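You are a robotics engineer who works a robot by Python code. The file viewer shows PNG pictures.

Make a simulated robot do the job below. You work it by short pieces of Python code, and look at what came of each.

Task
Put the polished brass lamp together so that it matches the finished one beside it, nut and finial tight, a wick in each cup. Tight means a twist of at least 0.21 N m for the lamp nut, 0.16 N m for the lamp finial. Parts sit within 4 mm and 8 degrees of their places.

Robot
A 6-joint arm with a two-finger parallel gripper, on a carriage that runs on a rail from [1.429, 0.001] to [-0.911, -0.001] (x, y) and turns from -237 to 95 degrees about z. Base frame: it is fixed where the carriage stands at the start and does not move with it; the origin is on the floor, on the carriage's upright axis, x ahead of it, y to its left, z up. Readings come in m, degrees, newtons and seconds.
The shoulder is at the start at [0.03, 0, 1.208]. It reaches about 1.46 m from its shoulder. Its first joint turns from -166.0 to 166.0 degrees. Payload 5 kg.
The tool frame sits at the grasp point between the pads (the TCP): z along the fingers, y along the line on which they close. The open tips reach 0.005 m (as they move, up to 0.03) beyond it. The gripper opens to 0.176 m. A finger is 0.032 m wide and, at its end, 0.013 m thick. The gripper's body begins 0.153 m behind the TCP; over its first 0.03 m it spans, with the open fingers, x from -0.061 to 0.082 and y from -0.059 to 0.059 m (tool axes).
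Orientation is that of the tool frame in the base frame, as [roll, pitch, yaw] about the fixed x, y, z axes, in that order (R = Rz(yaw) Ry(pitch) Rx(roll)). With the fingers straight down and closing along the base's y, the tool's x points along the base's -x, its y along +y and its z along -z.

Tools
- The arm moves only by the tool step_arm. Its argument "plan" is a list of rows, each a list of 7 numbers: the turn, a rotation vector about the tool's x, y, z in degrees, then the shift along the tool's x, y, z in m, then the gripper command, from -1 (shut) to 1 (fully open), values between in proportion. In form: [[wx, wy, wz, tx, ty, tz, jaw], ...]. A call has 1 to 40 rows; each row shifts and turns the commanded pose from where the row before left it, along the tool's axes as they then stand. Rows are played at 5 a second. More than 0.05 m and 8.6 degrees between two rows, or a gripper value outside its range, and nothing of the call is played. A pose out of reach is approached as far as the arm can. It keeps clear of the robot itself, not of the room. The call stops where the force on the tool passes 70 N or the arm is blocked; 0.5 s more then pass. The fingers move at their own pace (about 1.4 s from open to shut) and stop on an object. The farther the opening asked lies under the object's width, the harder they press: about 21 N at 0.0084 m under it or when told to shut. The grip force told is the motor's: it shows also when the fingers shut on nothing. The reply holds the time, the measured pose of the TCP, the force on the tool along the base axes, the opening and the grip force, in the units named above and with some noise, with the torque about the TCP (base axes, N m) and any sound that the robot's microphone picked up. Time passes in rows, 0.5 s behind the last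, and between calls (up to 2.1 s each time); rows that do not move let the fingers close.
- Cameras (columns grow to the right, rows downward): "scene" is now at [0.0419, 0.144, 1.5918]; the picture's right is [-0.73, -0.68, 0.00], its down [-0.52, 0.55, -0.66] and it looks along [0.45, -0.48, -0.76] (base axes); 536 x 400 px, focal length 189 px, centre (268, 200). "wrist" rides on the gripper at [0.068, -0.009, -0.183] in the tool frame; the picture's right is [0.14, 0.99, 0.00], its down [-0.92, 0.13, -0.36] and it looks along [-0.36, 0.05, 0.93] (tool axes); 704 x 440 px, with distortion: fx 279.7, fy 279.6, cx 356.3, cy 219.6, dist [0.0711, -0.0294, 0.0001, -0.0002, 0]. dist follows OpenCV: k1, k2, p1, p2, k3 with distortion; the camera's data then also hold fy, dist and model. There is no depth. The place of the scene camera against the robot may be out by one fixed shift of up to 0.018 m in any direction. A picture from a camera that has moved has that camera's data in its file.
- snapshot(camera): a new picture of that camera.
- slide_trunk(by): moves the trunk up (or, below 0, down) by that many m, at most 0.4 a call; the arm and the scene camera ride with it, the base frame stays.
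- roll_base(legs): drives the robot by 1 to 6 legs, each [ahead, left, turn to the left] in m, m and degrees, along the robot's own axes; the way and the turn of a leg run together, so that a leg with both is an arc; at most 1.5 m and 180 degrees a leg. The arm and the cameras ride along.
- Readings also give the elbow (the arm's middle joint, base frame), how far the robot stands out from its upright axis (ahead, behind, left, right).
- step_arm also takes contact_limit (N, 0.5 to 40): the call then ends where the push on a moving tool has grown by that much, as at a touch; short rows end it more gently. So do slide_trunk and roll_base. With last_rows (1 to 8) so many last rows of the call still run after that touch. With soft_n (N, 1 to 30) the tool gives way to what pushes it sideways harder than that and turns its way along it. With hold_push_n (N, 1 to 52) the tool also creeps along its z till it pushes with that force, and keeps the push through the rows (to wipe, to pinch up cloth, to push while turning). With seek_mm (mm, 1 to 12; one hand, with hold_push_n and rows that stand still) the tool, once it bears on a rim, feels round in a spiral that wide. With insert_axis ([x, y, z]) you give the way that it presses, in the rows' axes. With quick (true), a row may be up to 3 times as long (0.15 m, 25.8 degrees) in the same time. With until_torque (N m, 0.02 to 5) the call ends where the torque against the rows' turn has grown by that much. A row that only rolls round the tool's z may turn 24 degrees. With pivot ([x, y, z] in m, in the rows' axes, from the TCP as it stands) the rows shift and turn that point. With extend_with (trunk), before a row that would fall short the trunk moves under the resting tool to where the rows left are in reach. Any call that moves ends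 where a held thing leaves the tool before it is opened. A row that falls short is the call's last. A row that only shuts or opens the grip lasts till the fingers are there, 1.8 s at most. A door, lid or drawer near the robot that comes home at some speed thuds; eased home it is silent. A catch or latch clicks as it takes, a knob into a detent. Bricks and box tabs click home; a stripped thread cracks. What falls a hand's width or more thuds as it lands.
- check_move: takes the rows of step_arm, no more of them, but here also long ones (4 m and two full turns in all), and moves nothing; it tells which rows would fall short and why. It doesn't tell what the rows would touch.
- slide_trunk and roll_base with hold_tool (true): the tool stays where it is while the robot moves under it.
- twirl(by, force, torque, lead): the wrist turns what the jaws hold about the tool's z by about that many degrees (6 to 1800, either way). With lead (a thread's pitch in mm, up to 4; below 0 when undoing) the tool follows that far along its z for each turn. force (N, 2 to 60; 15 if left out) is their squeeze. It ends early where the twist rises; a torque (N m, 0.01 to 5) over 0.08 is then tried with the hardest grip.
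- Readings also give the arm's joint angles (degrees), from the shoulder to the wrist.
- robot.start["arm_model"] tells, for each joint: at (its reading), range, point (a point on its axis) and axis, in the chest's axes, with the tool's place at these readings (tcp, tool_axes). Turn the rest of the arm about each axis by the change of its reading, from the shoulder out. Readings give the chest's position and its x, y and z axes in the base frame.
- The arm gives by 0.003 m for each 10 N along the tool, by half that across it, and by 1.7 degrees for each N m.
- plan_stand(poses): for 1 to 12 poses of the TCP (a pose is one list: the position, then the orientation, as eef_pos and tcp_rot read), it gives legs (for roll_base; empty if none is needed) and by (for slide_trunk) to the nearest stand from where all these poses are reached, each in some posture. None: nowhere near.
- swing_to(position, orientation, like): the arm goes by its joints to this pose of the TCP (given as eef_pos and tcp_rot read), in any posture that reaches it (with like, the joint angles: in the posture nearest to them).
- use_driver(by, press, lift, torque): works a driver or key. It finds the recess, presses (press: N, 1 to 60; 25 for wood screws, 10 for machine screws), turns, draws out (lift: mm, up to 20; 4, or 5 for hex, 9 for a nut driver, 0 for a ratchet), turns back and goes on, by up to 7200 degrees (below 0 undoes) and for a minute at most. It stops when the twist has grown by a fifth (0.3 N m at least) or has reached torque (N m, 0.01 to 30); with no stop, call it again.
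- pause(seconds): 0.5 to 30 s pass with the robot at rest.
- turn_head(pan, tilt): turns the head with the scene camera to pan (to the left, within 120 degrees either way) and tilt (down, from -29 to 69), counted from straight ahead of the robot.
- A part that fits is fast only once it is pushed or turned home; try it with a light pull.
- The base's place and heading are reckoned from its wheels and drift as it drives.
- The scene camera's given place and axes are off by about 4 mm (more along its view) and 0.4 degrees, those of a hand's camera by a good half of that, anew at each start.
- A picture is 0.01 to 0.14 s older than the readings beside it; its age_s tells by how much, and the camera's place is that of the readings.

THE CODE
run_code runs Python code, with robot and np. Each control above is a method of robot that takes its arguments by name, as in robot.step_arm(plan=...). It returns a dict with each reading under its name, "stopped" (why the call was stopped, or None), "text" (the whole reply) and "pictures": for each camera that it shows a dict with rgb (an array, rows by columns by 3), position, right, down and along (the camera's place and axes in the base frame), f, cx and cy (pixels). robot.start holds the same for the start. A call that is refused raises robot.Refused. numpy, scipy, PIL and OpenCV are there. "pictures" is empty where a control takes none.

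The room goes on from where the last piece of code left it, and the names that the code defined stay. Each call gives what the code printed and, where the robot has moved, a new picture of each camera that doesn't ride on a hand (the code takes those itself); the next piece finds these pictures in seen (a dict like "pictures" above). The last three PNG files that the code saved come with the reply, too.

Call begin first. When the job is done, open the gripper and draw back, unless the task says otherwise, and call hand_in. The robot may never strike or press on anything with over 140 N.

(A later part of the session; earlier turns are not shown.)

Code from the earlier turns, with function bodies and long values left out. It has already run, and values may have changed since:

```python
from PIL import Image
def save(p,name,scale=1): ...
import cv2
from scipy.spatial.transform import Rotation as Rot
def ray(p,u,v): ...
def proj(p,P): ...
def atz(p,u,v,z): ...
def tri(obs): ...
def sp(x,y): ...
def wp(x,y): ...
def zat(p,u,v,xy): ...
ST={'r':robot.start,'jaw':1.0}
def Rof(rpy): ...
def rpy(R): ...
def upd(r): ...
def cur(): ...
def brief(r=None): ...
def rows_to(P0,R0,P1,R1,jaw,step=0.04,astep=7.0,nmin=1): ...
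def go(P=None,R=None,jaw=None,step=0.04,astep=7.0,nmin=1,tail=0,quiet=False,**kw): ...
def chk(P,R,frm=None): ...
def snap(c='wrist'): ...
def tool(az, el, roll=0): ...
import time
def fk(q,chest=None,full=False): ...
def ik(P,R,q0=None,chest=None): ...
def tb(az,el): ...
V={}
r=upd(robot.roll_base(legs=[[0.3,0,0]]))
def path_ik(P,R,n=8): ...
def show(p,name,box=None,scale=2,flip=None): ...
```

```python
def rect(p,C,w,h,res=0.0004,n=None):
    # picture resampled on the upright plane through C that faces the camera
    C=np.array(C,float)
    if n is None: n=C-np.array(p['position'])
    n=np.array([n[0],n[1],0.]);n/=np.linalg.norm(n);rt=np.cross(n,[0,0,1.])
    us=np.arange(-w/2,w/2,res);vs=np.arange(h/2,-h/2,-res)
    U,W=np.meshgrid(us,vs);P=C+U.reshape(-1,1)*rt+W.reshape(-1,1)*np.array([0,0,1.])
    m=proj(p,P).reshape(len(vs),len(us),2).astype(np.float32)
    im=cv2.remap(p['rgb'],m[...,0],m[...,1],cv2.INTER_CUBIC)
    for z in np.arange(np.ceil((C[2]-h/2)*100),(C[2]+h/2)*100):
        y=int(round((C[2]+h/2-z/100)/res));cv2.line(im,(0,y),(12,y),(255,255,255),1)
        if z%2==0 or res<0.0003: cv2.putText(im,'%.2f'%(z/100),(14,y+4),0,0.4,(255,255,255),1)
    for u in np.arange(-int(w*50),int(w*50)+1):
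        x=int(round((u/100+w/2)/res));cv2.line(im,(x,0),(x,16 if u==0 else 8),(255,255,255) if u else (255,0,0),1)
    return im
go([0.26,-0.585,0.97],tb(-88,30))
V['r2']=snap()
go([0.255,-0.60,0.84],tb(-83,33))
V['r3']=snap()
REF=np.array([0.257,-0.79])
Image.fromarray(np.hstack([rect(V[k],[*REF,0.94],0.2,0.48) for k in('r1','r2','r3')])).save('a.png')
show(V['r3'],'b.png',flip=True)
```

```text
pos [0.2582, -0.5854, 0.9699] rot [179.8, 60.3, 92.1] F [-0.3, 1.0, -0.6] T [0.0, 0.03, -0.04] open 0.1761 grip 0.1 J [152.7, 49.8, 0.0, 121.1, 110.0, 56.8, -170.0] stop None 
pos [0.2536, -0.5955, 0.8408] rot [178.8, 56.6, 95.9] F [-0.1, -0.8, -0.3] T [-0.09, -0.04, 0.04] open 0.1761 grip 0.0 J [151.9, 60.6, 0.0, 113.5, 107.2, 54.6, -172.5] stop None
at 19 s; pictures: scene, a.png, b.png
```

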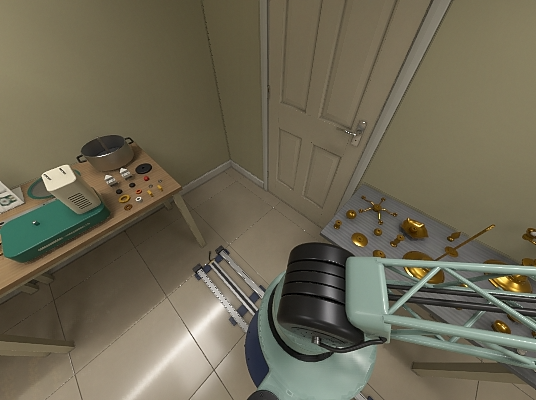

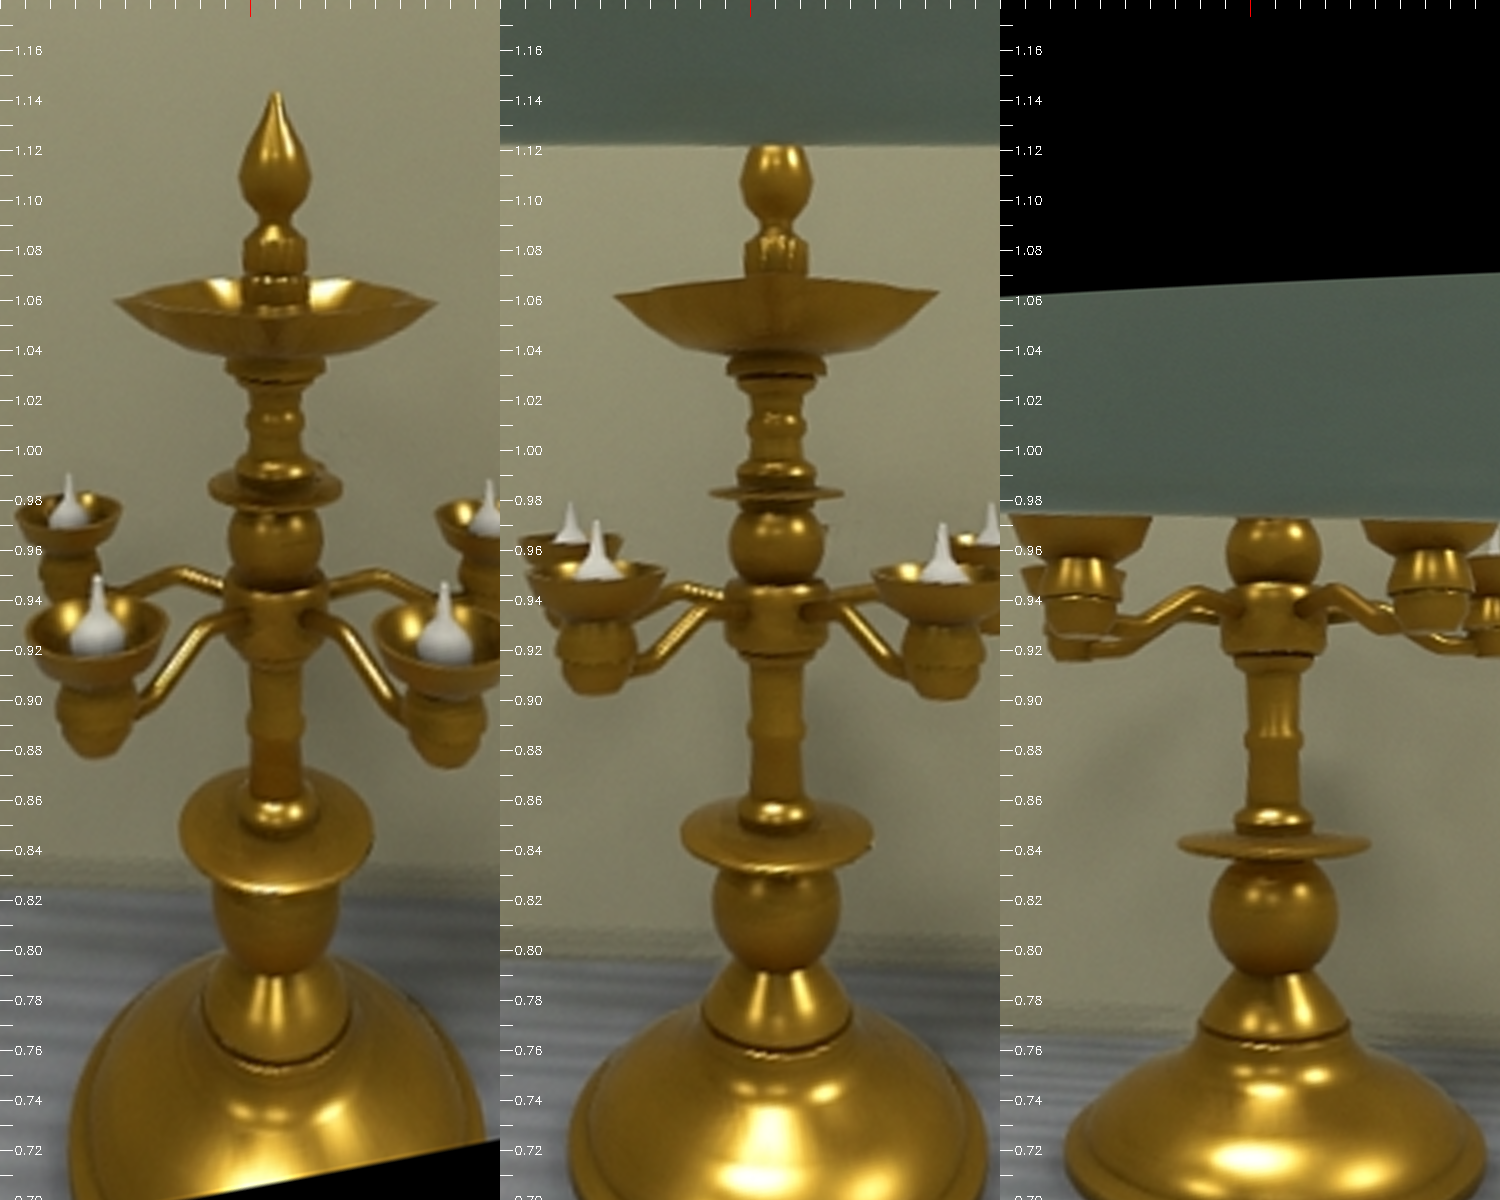

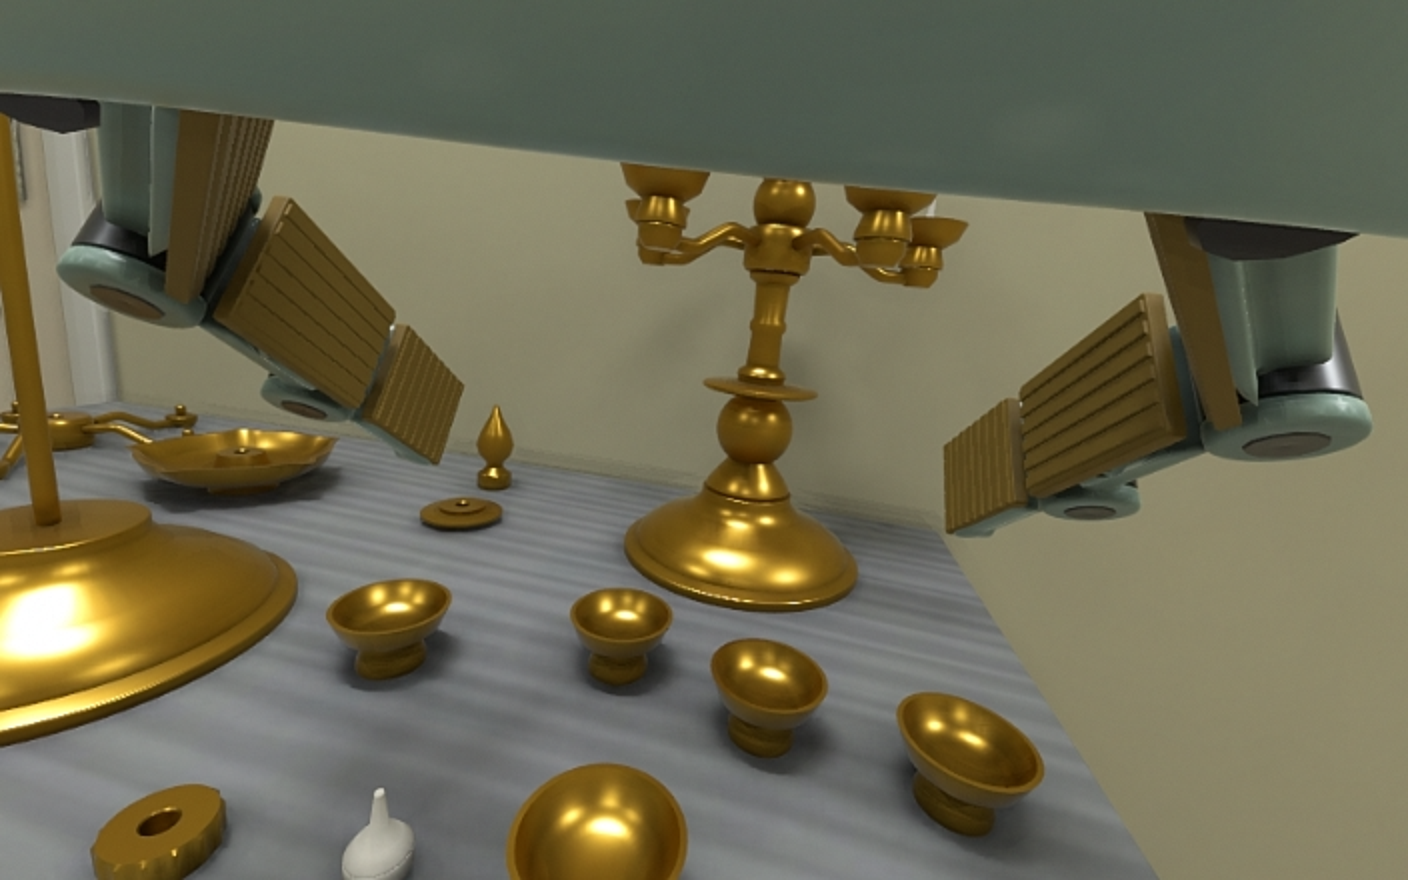

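```python
go([0.26,-0.55,1.0],tb(-84,35))
go([0.28,-0.50,1.22],tb(-90,45))
def toolcam(p,r=None):
    r=r or ST['r'];P=np.array(r['eef_pos']);R=Rof(r['tcp_rot'])
    q=dict(p);q['position']=R.T@(np.array(p['position'])-P)
    for k in('right','down','along'): q[k]=R.T@np.array(p[k])
    return q
FJ={}
ims=[]
for j in (0.0,-0.3,-0.55,-0.8):
    ST['jaw']=j
    r=upd(robot.step_arm(plan=[[0,0,0,0,0,0,j]]*3))
    p=snap();FJ[j]=(toolcam(p),ST['r']['opening']);print(j,ST['r']['opening'])
    ims.append(cv2.resize(p['rgb'][140:340,230:480],None,fx=3,fy=3,interpolation=cv2.INTER_CUBIC))
Image.fromarray(np.vstack([np.hstack(ims[:2]),np.hstack(ims[2:])])).save('a.png')
print({k:v for k,v in FJ[0.0][0].items() if k!='rgb'})
show(FJ[-0.55][0],'b.png')
```

```text
pos [0.263, -0.5509, 0.9996] rot [-178.5, 55.1, 97.4] F [-0.6, 0.0, 0.3] T [0.05, 0.01, 0.03] open 0.1761 grip 0.0 J [154.5, 44.8, 0.0, 121.6, 100.7, 51.5, -164.8] stop None 
pos [0.2788, -0.5017, 1.2211] rot [180.0, 44.8, 89.6] F [0.4, 0.7, -0.2] T [-0.02, 0.03, 0.0] open 0.1761 grip 0.1 J [153.8, 20.9, 0.0, 120.9, 73.3, 41.1, -122.7] stop None 
0.0 0.0879
-0.3 0.062
-0.55 0.04
-0.8 0.018
{'position': array([ 0.0668, -0.009 , -0.1838]), 'right': array([0.1372, 0.9905, 0.0015]), 'down': array([-0.9236,  0.1286, -0.3614]), 'along': array([-0.3582,  0.0483,  0.9324]), 'f': 279.7, 'cx': 356.3, 'cy': 219.6, 'fy': 279.6, 'dist': array([ 0.0711, -0.0294,  0.0001, -0.0002,  0.    ]), 'model': 'radial', 'age_s': 0.035}
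at 28 s; pictures: scene, a.png, b.png
```

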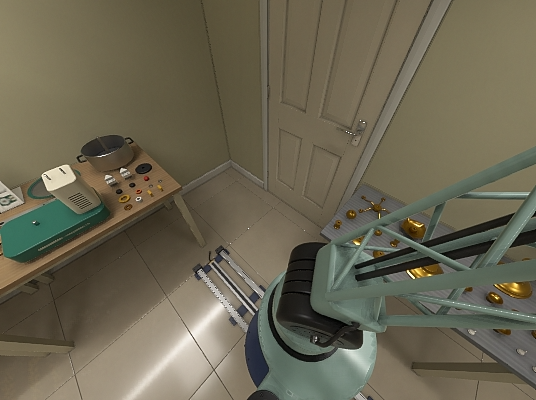

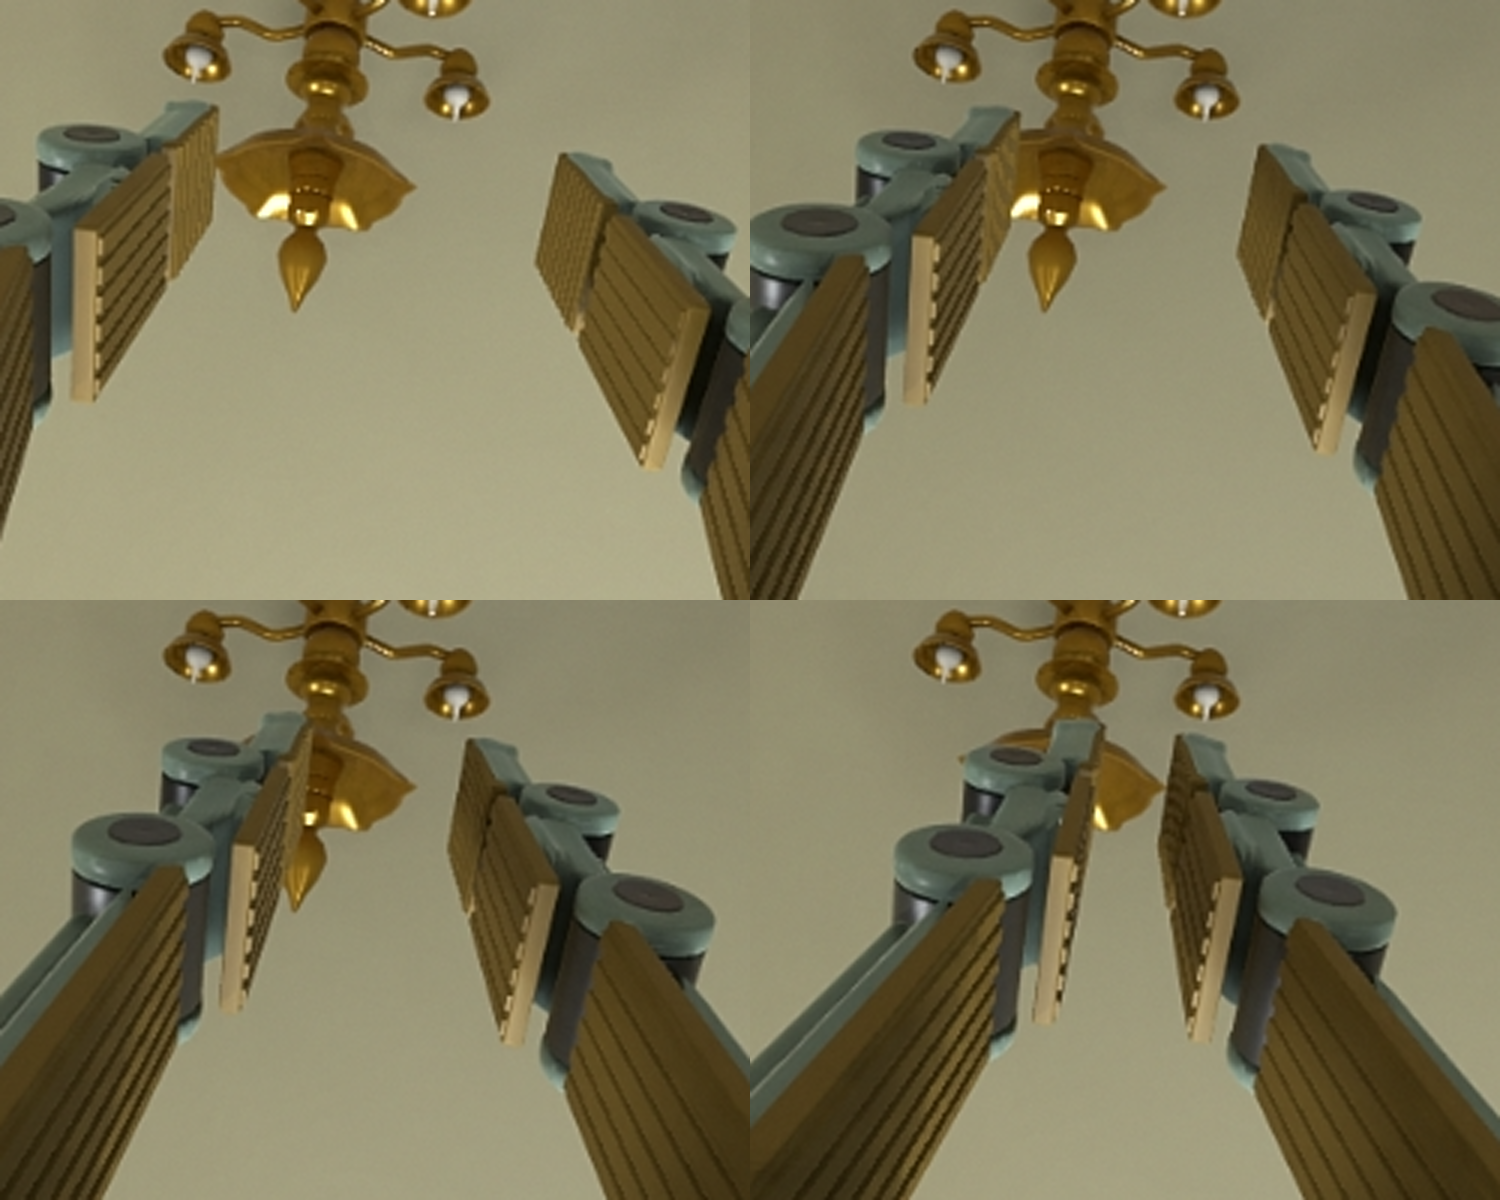

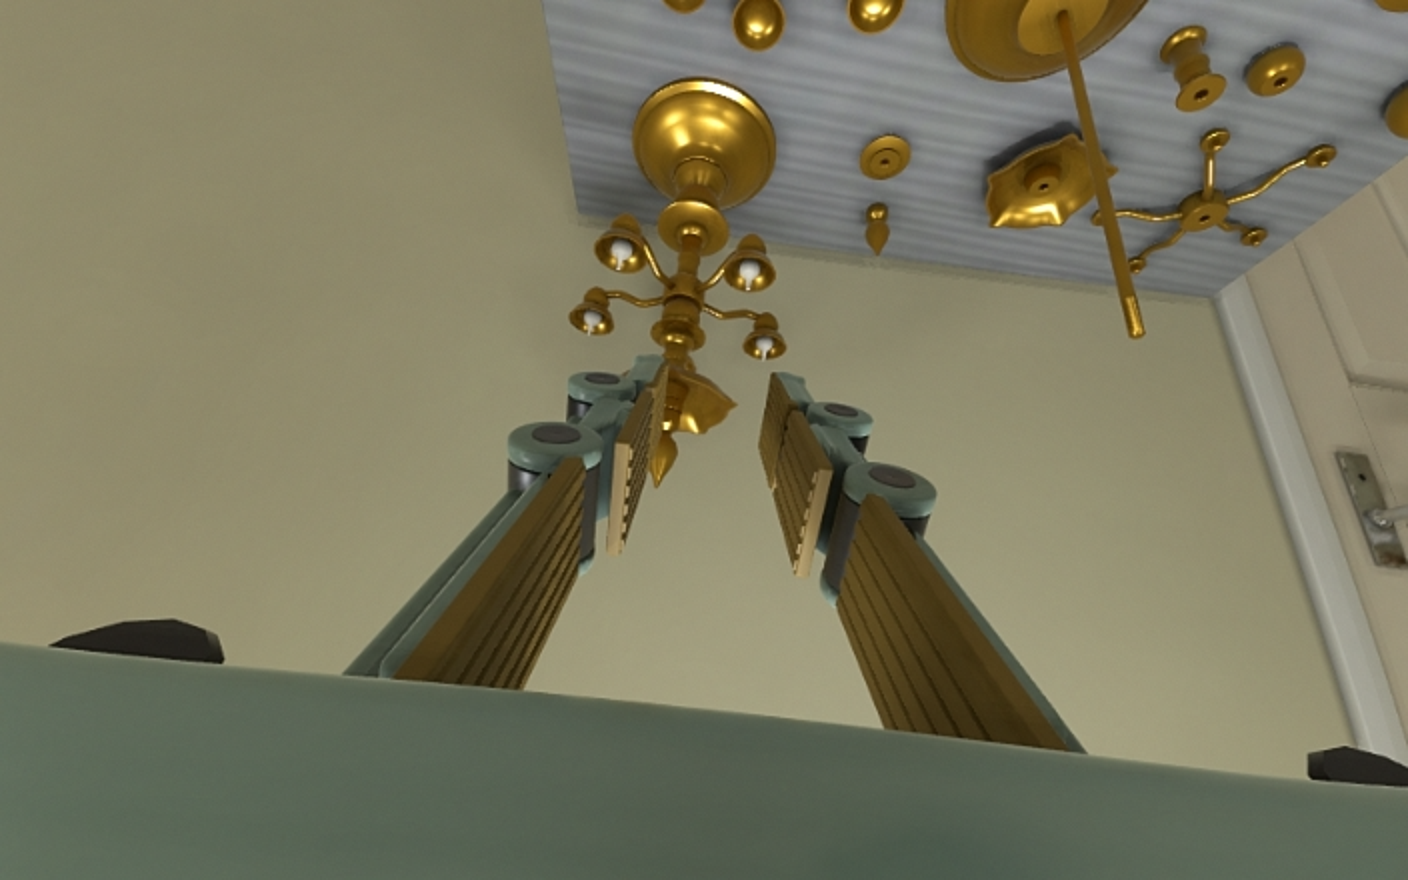

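```python
def sym(pc,L,Rr):
    def f(x): return np.r_[proj(pc,[x[0],-x[1]/2,x[2]])-L,proj(pc,[x[0],x[1]/2,x[2]])-Rr]
    return f
def cp(x,y,ox=0,oy=0): return np.array([230+(x-ox+.5)/3-.5,140+(y-oy+.5)/3-.5])
obs={0.0:(cp(217,107),cp(562,153),cp(536,265)),-0.3:(cp(1020,113,750),cp(1262,146,750),cp(1238,256,750)),-0.55:(cp(311,721,0,600),cp(469,739,0,600),cp(448,852,0,600)),-0.8:(cp(1104,724,750,600),cp(1177,736,750,600),cp(1160,846,750,600))}
for j,(L,Rr,Rf) in obs.items():
    pc,w=FJ[j]
    def onx(u,x): o,d=ray(pc,*u);return o+d*(x-o[0])/d[0]
    def ony(u,y): o,d=ray(pc,*u);return o+d*(y-o[1])/d[1]
    print(j,w,'x=.016',onx(L,.016),onx(Rr,.016),'far',onx(Rf,-.016))
pc=FJ[0.0][0]
L=np.array([459,346])/2-.25;Rr=np.array([970,417])/2-.25
print(onx(L,.016),onx(Rr,.016),onx(np.array([944,493])/2-.25,-.016),onx(np.array([463,433])/2-.25,-.016))
print('pad rear',onx(np.array([383,376])/2-.25,.016),onx(np.array([1042,462])/2-.25,.016))
```

```text
0.0 0.0879 x=.016 [ 0.016  -0.0437  0.0263] [0.016  0.0452 0.0274] far [-0.016   0.0452  0.028 ]
-0.3 0.062 x=.016 [ 0.016  -0.0306  0.0278] [0.016  0.0322 0.0278] far [-0.016   0.0322  0.0301]
-0.55 0.04 x=.016 [ 0.016  -0.0199  0.0253] [0.016  0.0211 0.0291] far [-0.016   0.021   0.0292]
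-0.8 0.018 x=.016 [ 0.016  -0.009   0.0284] [0.016  0.0099 0.0262] far [-0.016   0.0105  0.03  ]
[ 0.016  -0.0882  0.0048] [0.016  0.0875 0.0021] [-0.016   0.0898  0.0075] [-0.016  -0.0883  0.0063]
pad rear [ 0.016  -0.0908 -0.0362] [ 0.016   0.0916 -0.0356]
at 28 s; pictures: none, as the robot has not moved
```

```python
go([0.5,-0.52,1.27],tb(-100,80),jaw=0.2)
go([0.80,-0.53,1.27],tb(-90,90))
r=upd(robot.roll_base(legs=[[-0.69,0,0]]));print(r['text'])
for P,az,el in [([0.531,-0.584,0.8],-90,45),([0.531,-0.584,1.14],-90,45),([0.70,-0.50,0.75],-90,45),([0.92,-0.62,0.75],-90,45),([0.92,-0.62,1.14],-90,45),([0.83,-0.78,0.76],-90,90),([0.53,-0.585,1.14],-90,90)]:
    for q0 in ([35,50,0,120,-100,50,0],[35,50,0,120,100,50,0]):
        print(P,az,el,ik(np.array(P),tool(az,el),q0))
```

```text
pos [0.5008, -0.5185, 1.2706] rot [-179.7, 10.0, 80.0] F [-0.2, 0.2, 0.5] T [-0.03, 0.02, 0.0] open 0.1053 grip 0.1 J [123.6, 9.3, 0.0, 117.2, 5.4, 44.4, -26.9] stop None 
pos [0.8009, -0.5316, 1.2702] rot [-179.9, 0.0, 89.9] F [-0.2, 0.8, -1.7] T [0.05, -0.05, 0.01] open 0.1053 grip 0.0 J [92.1, 7.3, 0.0, 119.1, -0.1, 53.5, -1.7] stop None 
time_s: 36.5
eef_pos: [0.1118, -0.5318, 1.2699]
tcp_rot: [179.8, 0.0, 90.6]
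contact_force: [0.2, -1.1, -0.3]
wrist_torque: [0.02, 0.01, -0.02]
opening: 0.1053
grip_force: 0.1
joint angles: [92.3, 7.3, 0.0, 119.2, 0.4, 53.5, -2.2]
elbow: [0.1201, -0.1245, 1.8492]
trunk travel left (down, up): [-0.175, 0.175]
robot x, y, heading: [0.0948, -0.0017, 0.7]
stands out: [1.565, 1.238, 0.335, 0.593]
chest position: [0.0949, -0.0003, 1.208]
chest axes: [[0.9999, 0.0135, 0.0], [-0.0135, 0.9999, 0.0001], [0.0, -0.0001, 1.0]]
head pan, tilt: [-46.8, 49.1]
[0.531, -0.584, 0.8] -90 45 (array([  40.6,   58.8,    0. ,  132. , -137.5,   52.5,   10.3]), 0.0)
[0.531, -0.584, 0.8] -90 45 (array([ 61.3,  53.9,   0. , 132.9, 164. ,  40. ,  34.4]), 0.5559)
[0.531, -0.584, 1.14] -90 45 (array([  40.6,   23.5,    0. ,  132.2, -103.5,   33.5,  -34.4]), 0.0)
[0.531, -0.584, 1.14] -90 45 (array([ 40.6,  23.5,   0. , 132.2,  76.5, -33.5, 145.6]), 0.0)
[0.7, -0.5, 0.75] -90 45 (array([  24.7,   63.6,    0. ,  118.1, -116.2,   45.7,    2.1]), 0.0)
[0.7, -0.5, 0.75] -90 45 (array([ 43.2,  56.1,   0. , 116.9, 164. ,  12.1,  56.6]), 0.6594)
[0.92, -0.62, 0.75] -90 45 (array([ 25.8,  70.5,   0. ,  82.2, -85.4,  39.7, -40.3]), 0.0)
[0.92, -0.62, 0.75] -90 45 (array([ 25.8,  70.5,   0. ,  82.2,  94.6, -39.7, 139.7]), 0.0)
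[0.92, -0.62, 1.14] -90 45 (array([ 25.8,  44.8,   0. ,  84.3, -60.9,  46.8, -73.5]), 0.0)
[0.92, -0.62, 1.14] -90 45 (array([ 25.8,  44.8,   0. ,  84.3, 119.1, -46.8, 106.5]), 0.0)
[0.83, -0.78, 0.76] -90 90 (array([  47.9,   75.6,    0. ,   49.5,    0. ,   55. , -137.9]), 0.0)
[0.83, -0.78, 0.76] -90 90 (array([ 44.2,  72.9,   0. ,  57.7, 164. , -46.3,  56.5]), 0.2149)
[0.53, -0.585, 1.14] -90 90 (array([  55.3,   27.4,    0. ,  106.1,    0. ,   46.5, -145.3]), 0.0)
[0.53, -0.585, 1.14] -90 90 (array([ 50.3,  26.4,   0. , 109.4, 164. , -42.3,  51.4]), 0.1946)
at 37 s; pictures: scene
```

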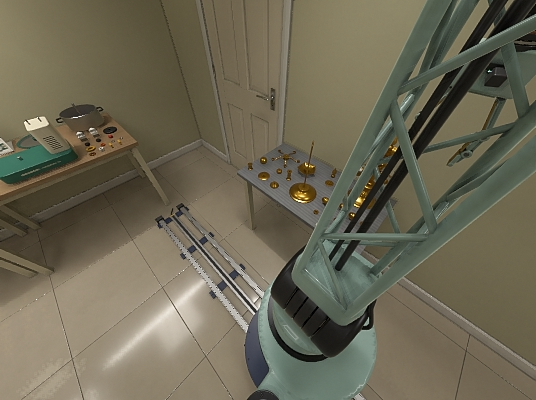

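```python
A=[]
for i in range(10):
    p=snap();r=ST['r'];tc=toolcam(p)
    A.append(np.r_[r['eef_pos'],(np.array(r['tcp_rot'])+90)%360-90,p['position'],p['along'],tc['position'],tc['along'],r['joint angles'],r['contact_force'],r['wrist_torque']])
A=np.array(A);print(A.mean(0));print(A.std(0));print(ST['r']['time_s'])
```

```text
[  0.1118  -0.5318   1.2699 179.8      0.      90.6      0.1015  -0.4645   1.4533   0.0568  -0.3595  -0.9314   0.0674  -0.009   -0.1834  -0.3601
   0.0498   0.9316  92.3      7.3      0.     119.2      0.4     53.5     -2.2      0.2     -1.1     -0.3      0.02     0.01    -0.02  ]
[0. 0. 0. 0. 0. 0. 0. 0. 0. 0. 0. 0. 0. 0. 0. 0. 0. 0. 0. 0. 0. 0. 0. 0. 0. 0. 0. 0. 0. 0. 0.]
36.5
at 37 s; pictures: none, as the robot has not moved
```

```python
A=[];t0=time.time()
for i in range(10):
    upd(robot.pause(seconds=0.5));p=snap();r=ST['r'];tc=toolcam(p)
    A.append(np.r_[r['eef_pos'],(np.array(r['tcp_rot'])+90)%360-90,p['position'],p['along'],tc['position'],tc['along'],r['joint angles'],r['contact_force'],r['wrist_torque']])
A=np.array(A);print(A.mean(0));print(A.std(0));print(ST['r']['time_s'],time.time()-t0);print(A[:,:12]);print(ST['r']['text'])
```

```text
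[  0.1116  -0.5317   1.27   179.8      0.      90.53     0.1012  -0.4644   1.4534   0.0568  -0.3596  -0.9314   0.0674  -0.0091  -0.1835  -0.3601
   0.0502   0.9315  92.3      7.3      0.     119.2      0.4     53.5     -2.2      0.27     0.2     -0.22    -0.004    0.001   -0.014 ]
[0.     0.     0.     0.     0.     0.0458 0.     0.     0.     0.     0.     0.     0.     0.0001 0.     0.     0.0003 0.0001 0.     0.     0.
 0.     0.     0.     0.     0.3743 0.3435 0.525  0.0262 0.0151 0.0215]
41.6 12.16834306716919
[[  0.1116  -0.5317   1.2699 179.8      0.      90.6      0.1012  -0.4644   1.4534   0.0568  -0.3596  -0.9313]
 [  0.1116  -0.5317   1.27   179.8      0.      90.5      0.1012  -0.4644   1.4534   0.0568  -0.3596  -0.9314]
 [  0.1116  -0.5317   1.27   179.8      0.      90.5      0.1012  -0.4644   1.4534   0.0568  -0.3596  -0.9313]
 [  0.1116  -0.5317   1.27   179.8      0.      90.5      0.1012  -0.4644   1.4534   0.0568  -0.3596  -0.9313]
 [  0.1116  -0.5317   1.2699 179.8      0.      90.6      0.1012  -0.4644   1.4534   0.0568  -0.3596  -0.9314]
 [  0.1116  -0.5317   1.27   179.8      0.      90.6      0.1012  -0.4644   1.4534   0.0568  -0.3596  -0.9313]
 [  0.1116  -0.5317   1.2699 179.8      0.      90.5      0.1012  -0.4644   1.4534   0.0568  -0.3596  -0.9314]
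 [  0.1116  -0.5317   1.27   179.8      0.      90.5      0.1012  -0.4644   1.4534   0.0568  -0.3596  -0.9313]
 [  0.1116  -0.5317   1.27   179.8      0.      90.5      0.1012  -0.4644   1.4534   0.0568  -0.3596  -0.9314]
 [  0.1116  -0.5317   1.2699 179.8      0.      90.5      0.1012  -0.4644   1.4534   0.0568  -0.3596  -0.9314]]
time_s: 41.6
eef_pos: [0.1116, -0.5317, 1.2699]
tcp_rot: [179.8, 0.0, 90.5]
contact_force: [0.2, 0.6, 0.6]
mean force: [0.04, 0.11, 0.22]
wrist_torque: [0.01, 0.01, -0.02]
opening: 0.1053
grip_force: 0.1
joint angles: [92.3, 7.3, 0.0, 119.2, 0.4, 53.5, -2.2]
elbow: [0.1201, -0.1245, 1.8492]
trunk travel left (down, up): [-0.175, 0.175]
robot x, y, heading: [0.0945, -0.0018, 0.7]
stands out: [1.566, 1.237, 0.335, 0.593]
chest position: [0.0946, -0.0002, 1.208]
chest axes: [[0.9999, 0.0135, 0.0], [-0.0135, 0.9999, 0.0], [0.0, 0.0, 1.0]]
head pan, tilt: [-46.8, 49.1]
at 42 s; pictures: scene
```

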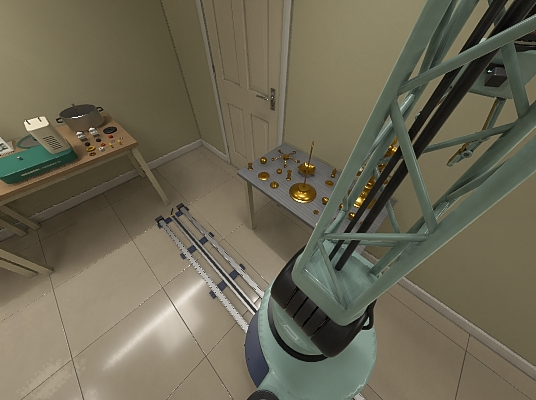

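```python
def settle(P,R,n=2,tol=0.0004,quiet=True):
    for i in range(n):
        P0,R0=cur()
        if np.linalg.norm(P0-P)<tol and np.degrees(Rot.from_matrix(R0.T@R).magnitude())<0.25: break
        go(P,R,tail=1,quiet=True)
    if not quiet: brief()
def view(name):
    upd(robot.pause(seconds=0.5));p=snap();p['P'],p['R']=cur();V[name]=p;return p
go([0.78,-0.58,1.27],tb(-90,90),jaw=1)
go([0.80,-0.58,0.92]);view('a1')
go([0.80,-0.70,0.90],tb(-90,100));view('a2')
go([0.82,-0.62,0.92],tb(0,90));view('a3')
show(V['a1'],'a.png');show(V['a2'],'b.png');show(V['a3'],'c.png')
```

```text
pos [0.7808, -0.5822, 1.2724] rot [-179.7, -0.1, 90.1] F [-0.1, 0.2, 0.1] T [0.0, -0.02, 0.01] open 0.176 grip 0.1 J [42.3, 35.9, 0.0, 72.4, -0.2, 71.9, 48.4] stop None 
pos [0.8026, -0.5793, 0.9211] rot [-179.9, 0.1, 90.2] F [-0.2, -0.1, 0.3] T [0.02, 0.05, -0.01] open 0.176 grip 0.0 J [41.3, 52.2, 0.0, 85.3, 0.0, 42.4, 49.3] stop None 
pos [0.7983, -0.7004, 0.9001] rot [179.7, -9.9, 90.0] F [0.9, -0.1, -0.6] T [0.0, -0.01, -0.01] open 0.176 grip 0.1 J [49.2, 63.3, 0.0, 61.5, 7.7, 62.7, 37.6] stop None 
pos [0.8221, -0.622, 0.9192] rot [-179.8, -0.1, -179.8] F [0.5, -0.2, 0.0] T [0.11, 0.01, -0.02] open 0.176 grip 0.1 J [42.4, 55.2, 0.0, 78.0, -0.3, 46.7, -41.6] stop None
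at 55 s; pictures: scene, a.png, b.png, c.png
```

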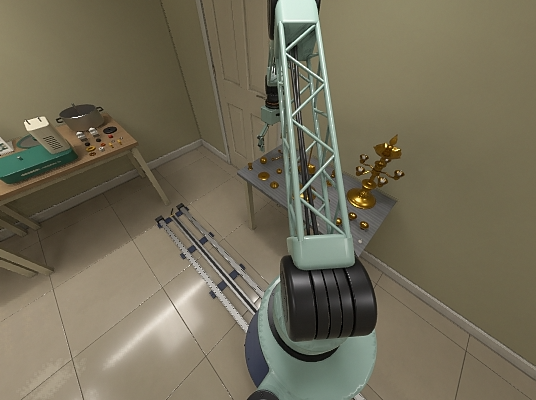

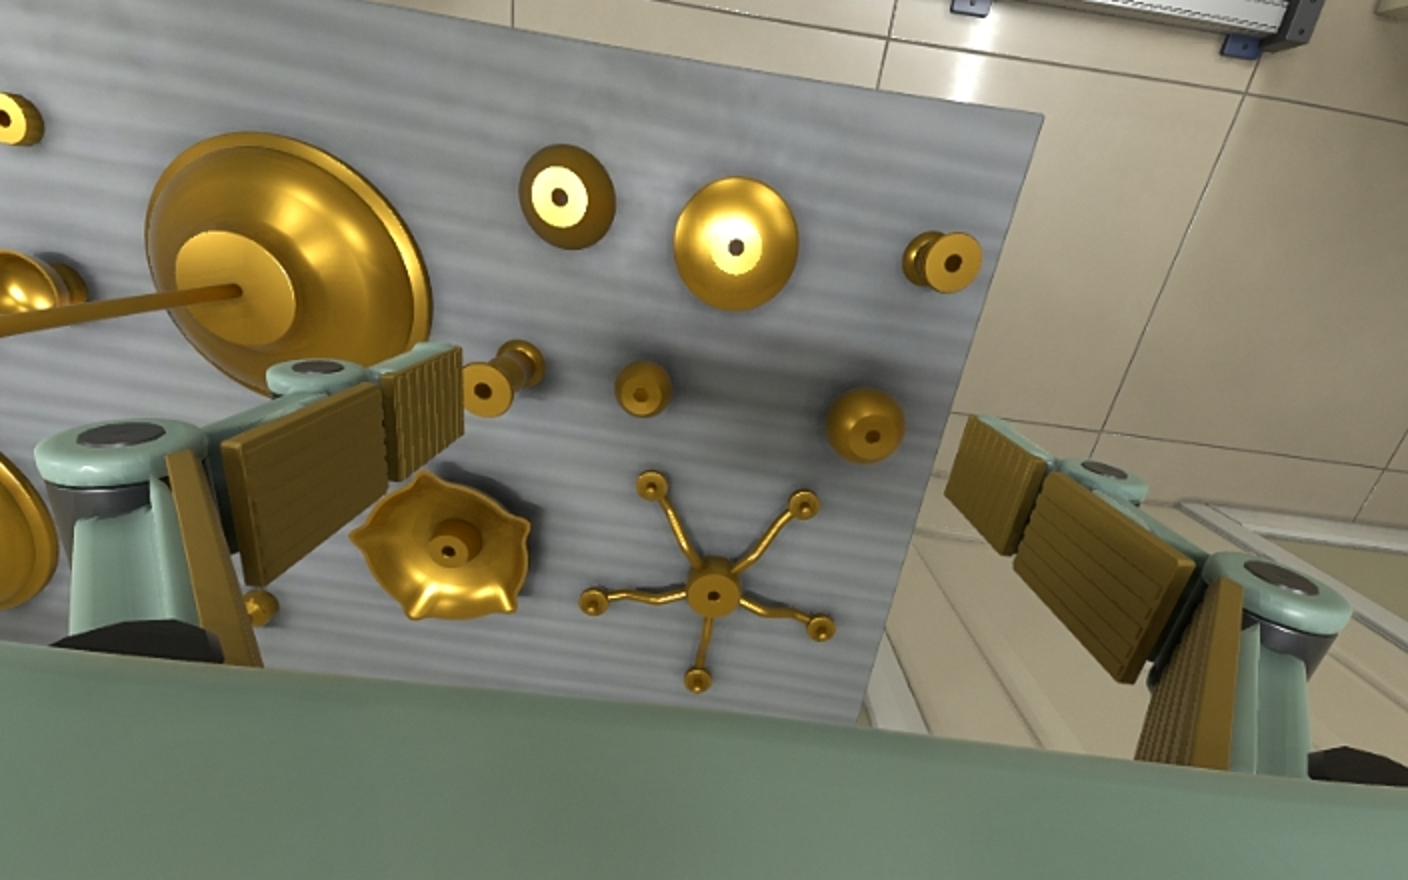

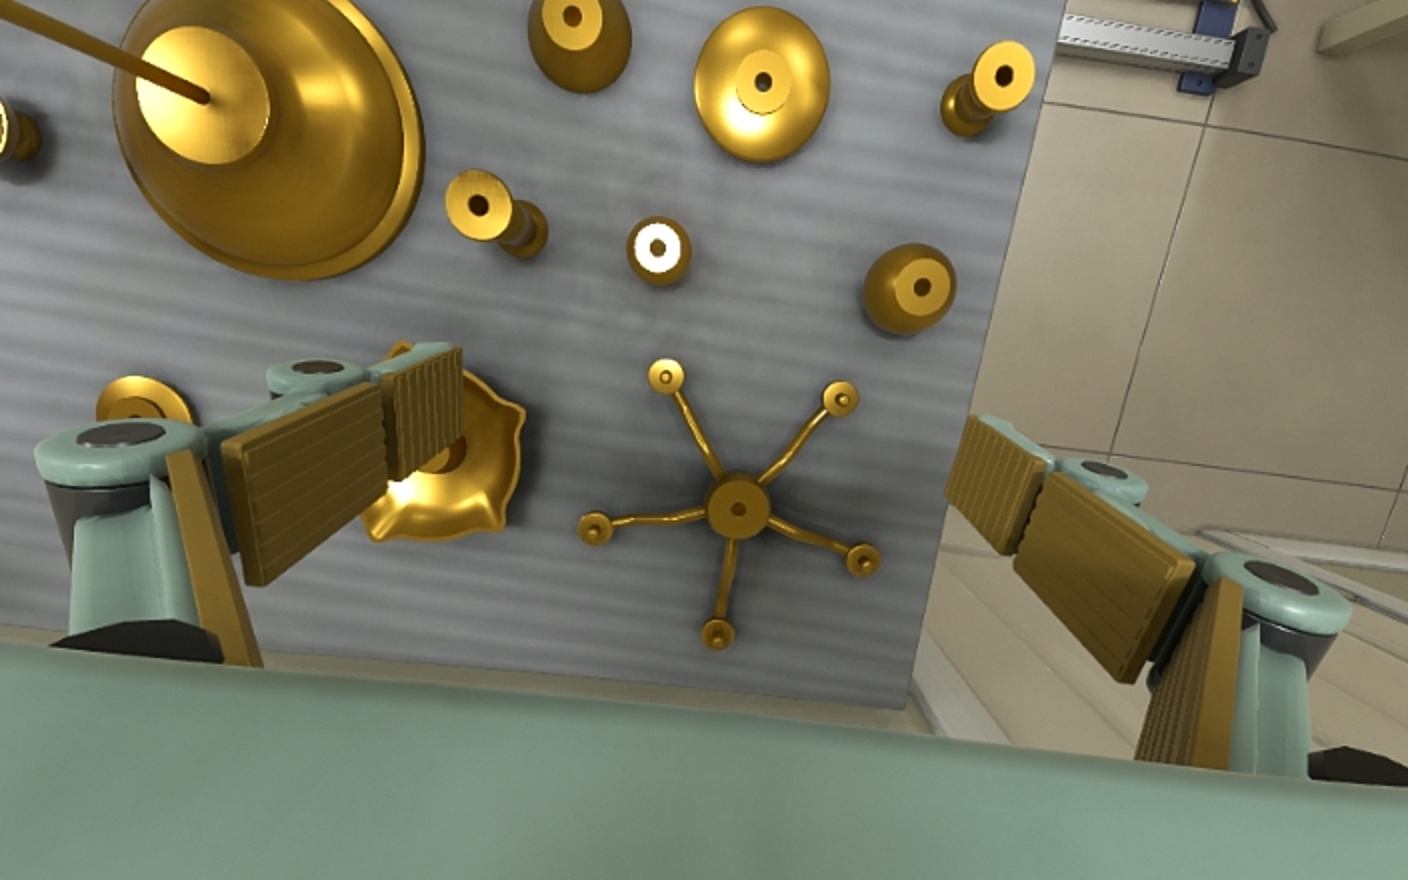

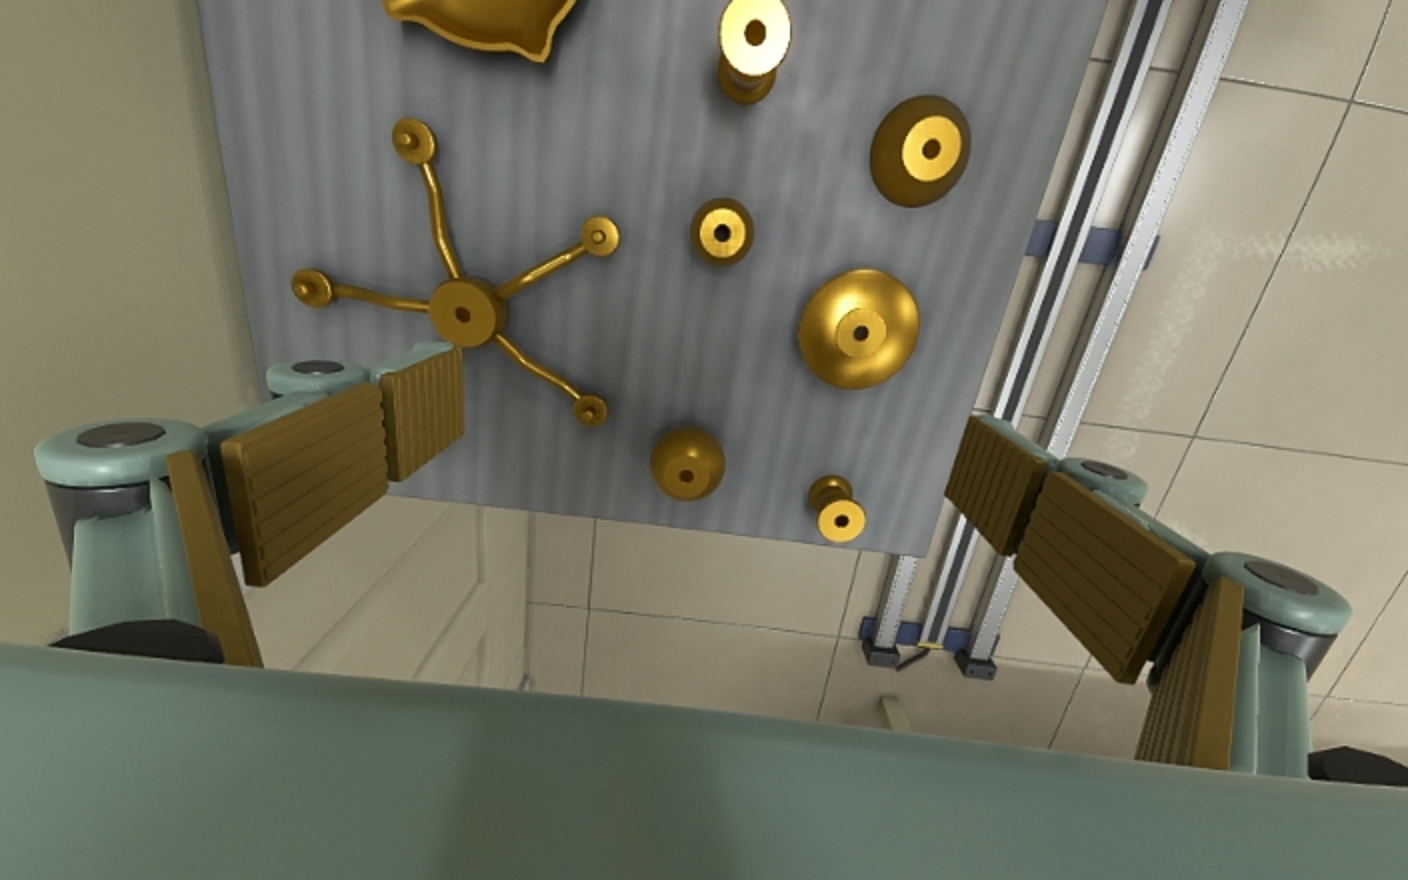

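```python
go([0.80,-0.66,0.90],tb(88,90));view('a4')
go([0.80,-0.62,0.86],tool(-90,62));view('a5')
go([0.78,-0.52,0.86],tool(-90,40));view('a6')
show(V['a4'],'a.png');show(V['a5'],'b.png');show(V['a6'],'c.png')
```

```text
pos [0.7996, -0.6579, 0.8991] rot [179.9, 0.5, -91.6] F [0.5, -0.1, 0.2] T [0.01, 0.06, -0.01] open 0.176 grip 0.0 J [45.2, 57.3, 0.0, 75.8, 0.3, 47.3, -133.0] stop None 
pos [0.8004, -0.621, 0.8599] rot [-179.8, -28.1, -90.1] F [0.1, -0.6, 0.4] T [0.0, -0.02, -0.04] open 0.176 grip 0.0 J [35.3, 54.7, 0.0, 97.1, -65.0, 25.3, -65.2] stop None 
pos [0.7797, -0.5201, 0.8592] rot [-179.0, -49.7, -90.8] F [0.1, 0.4, 1.1] T [-0.02, 0.01, -0.01] open 0.176 grip 0.0 J [22.9, 56.7, 0.0, 112.0, -102.9, 46.2, -13.7] stop None
at 63 s; pictures: scene, a.png, b.png, c.png
```

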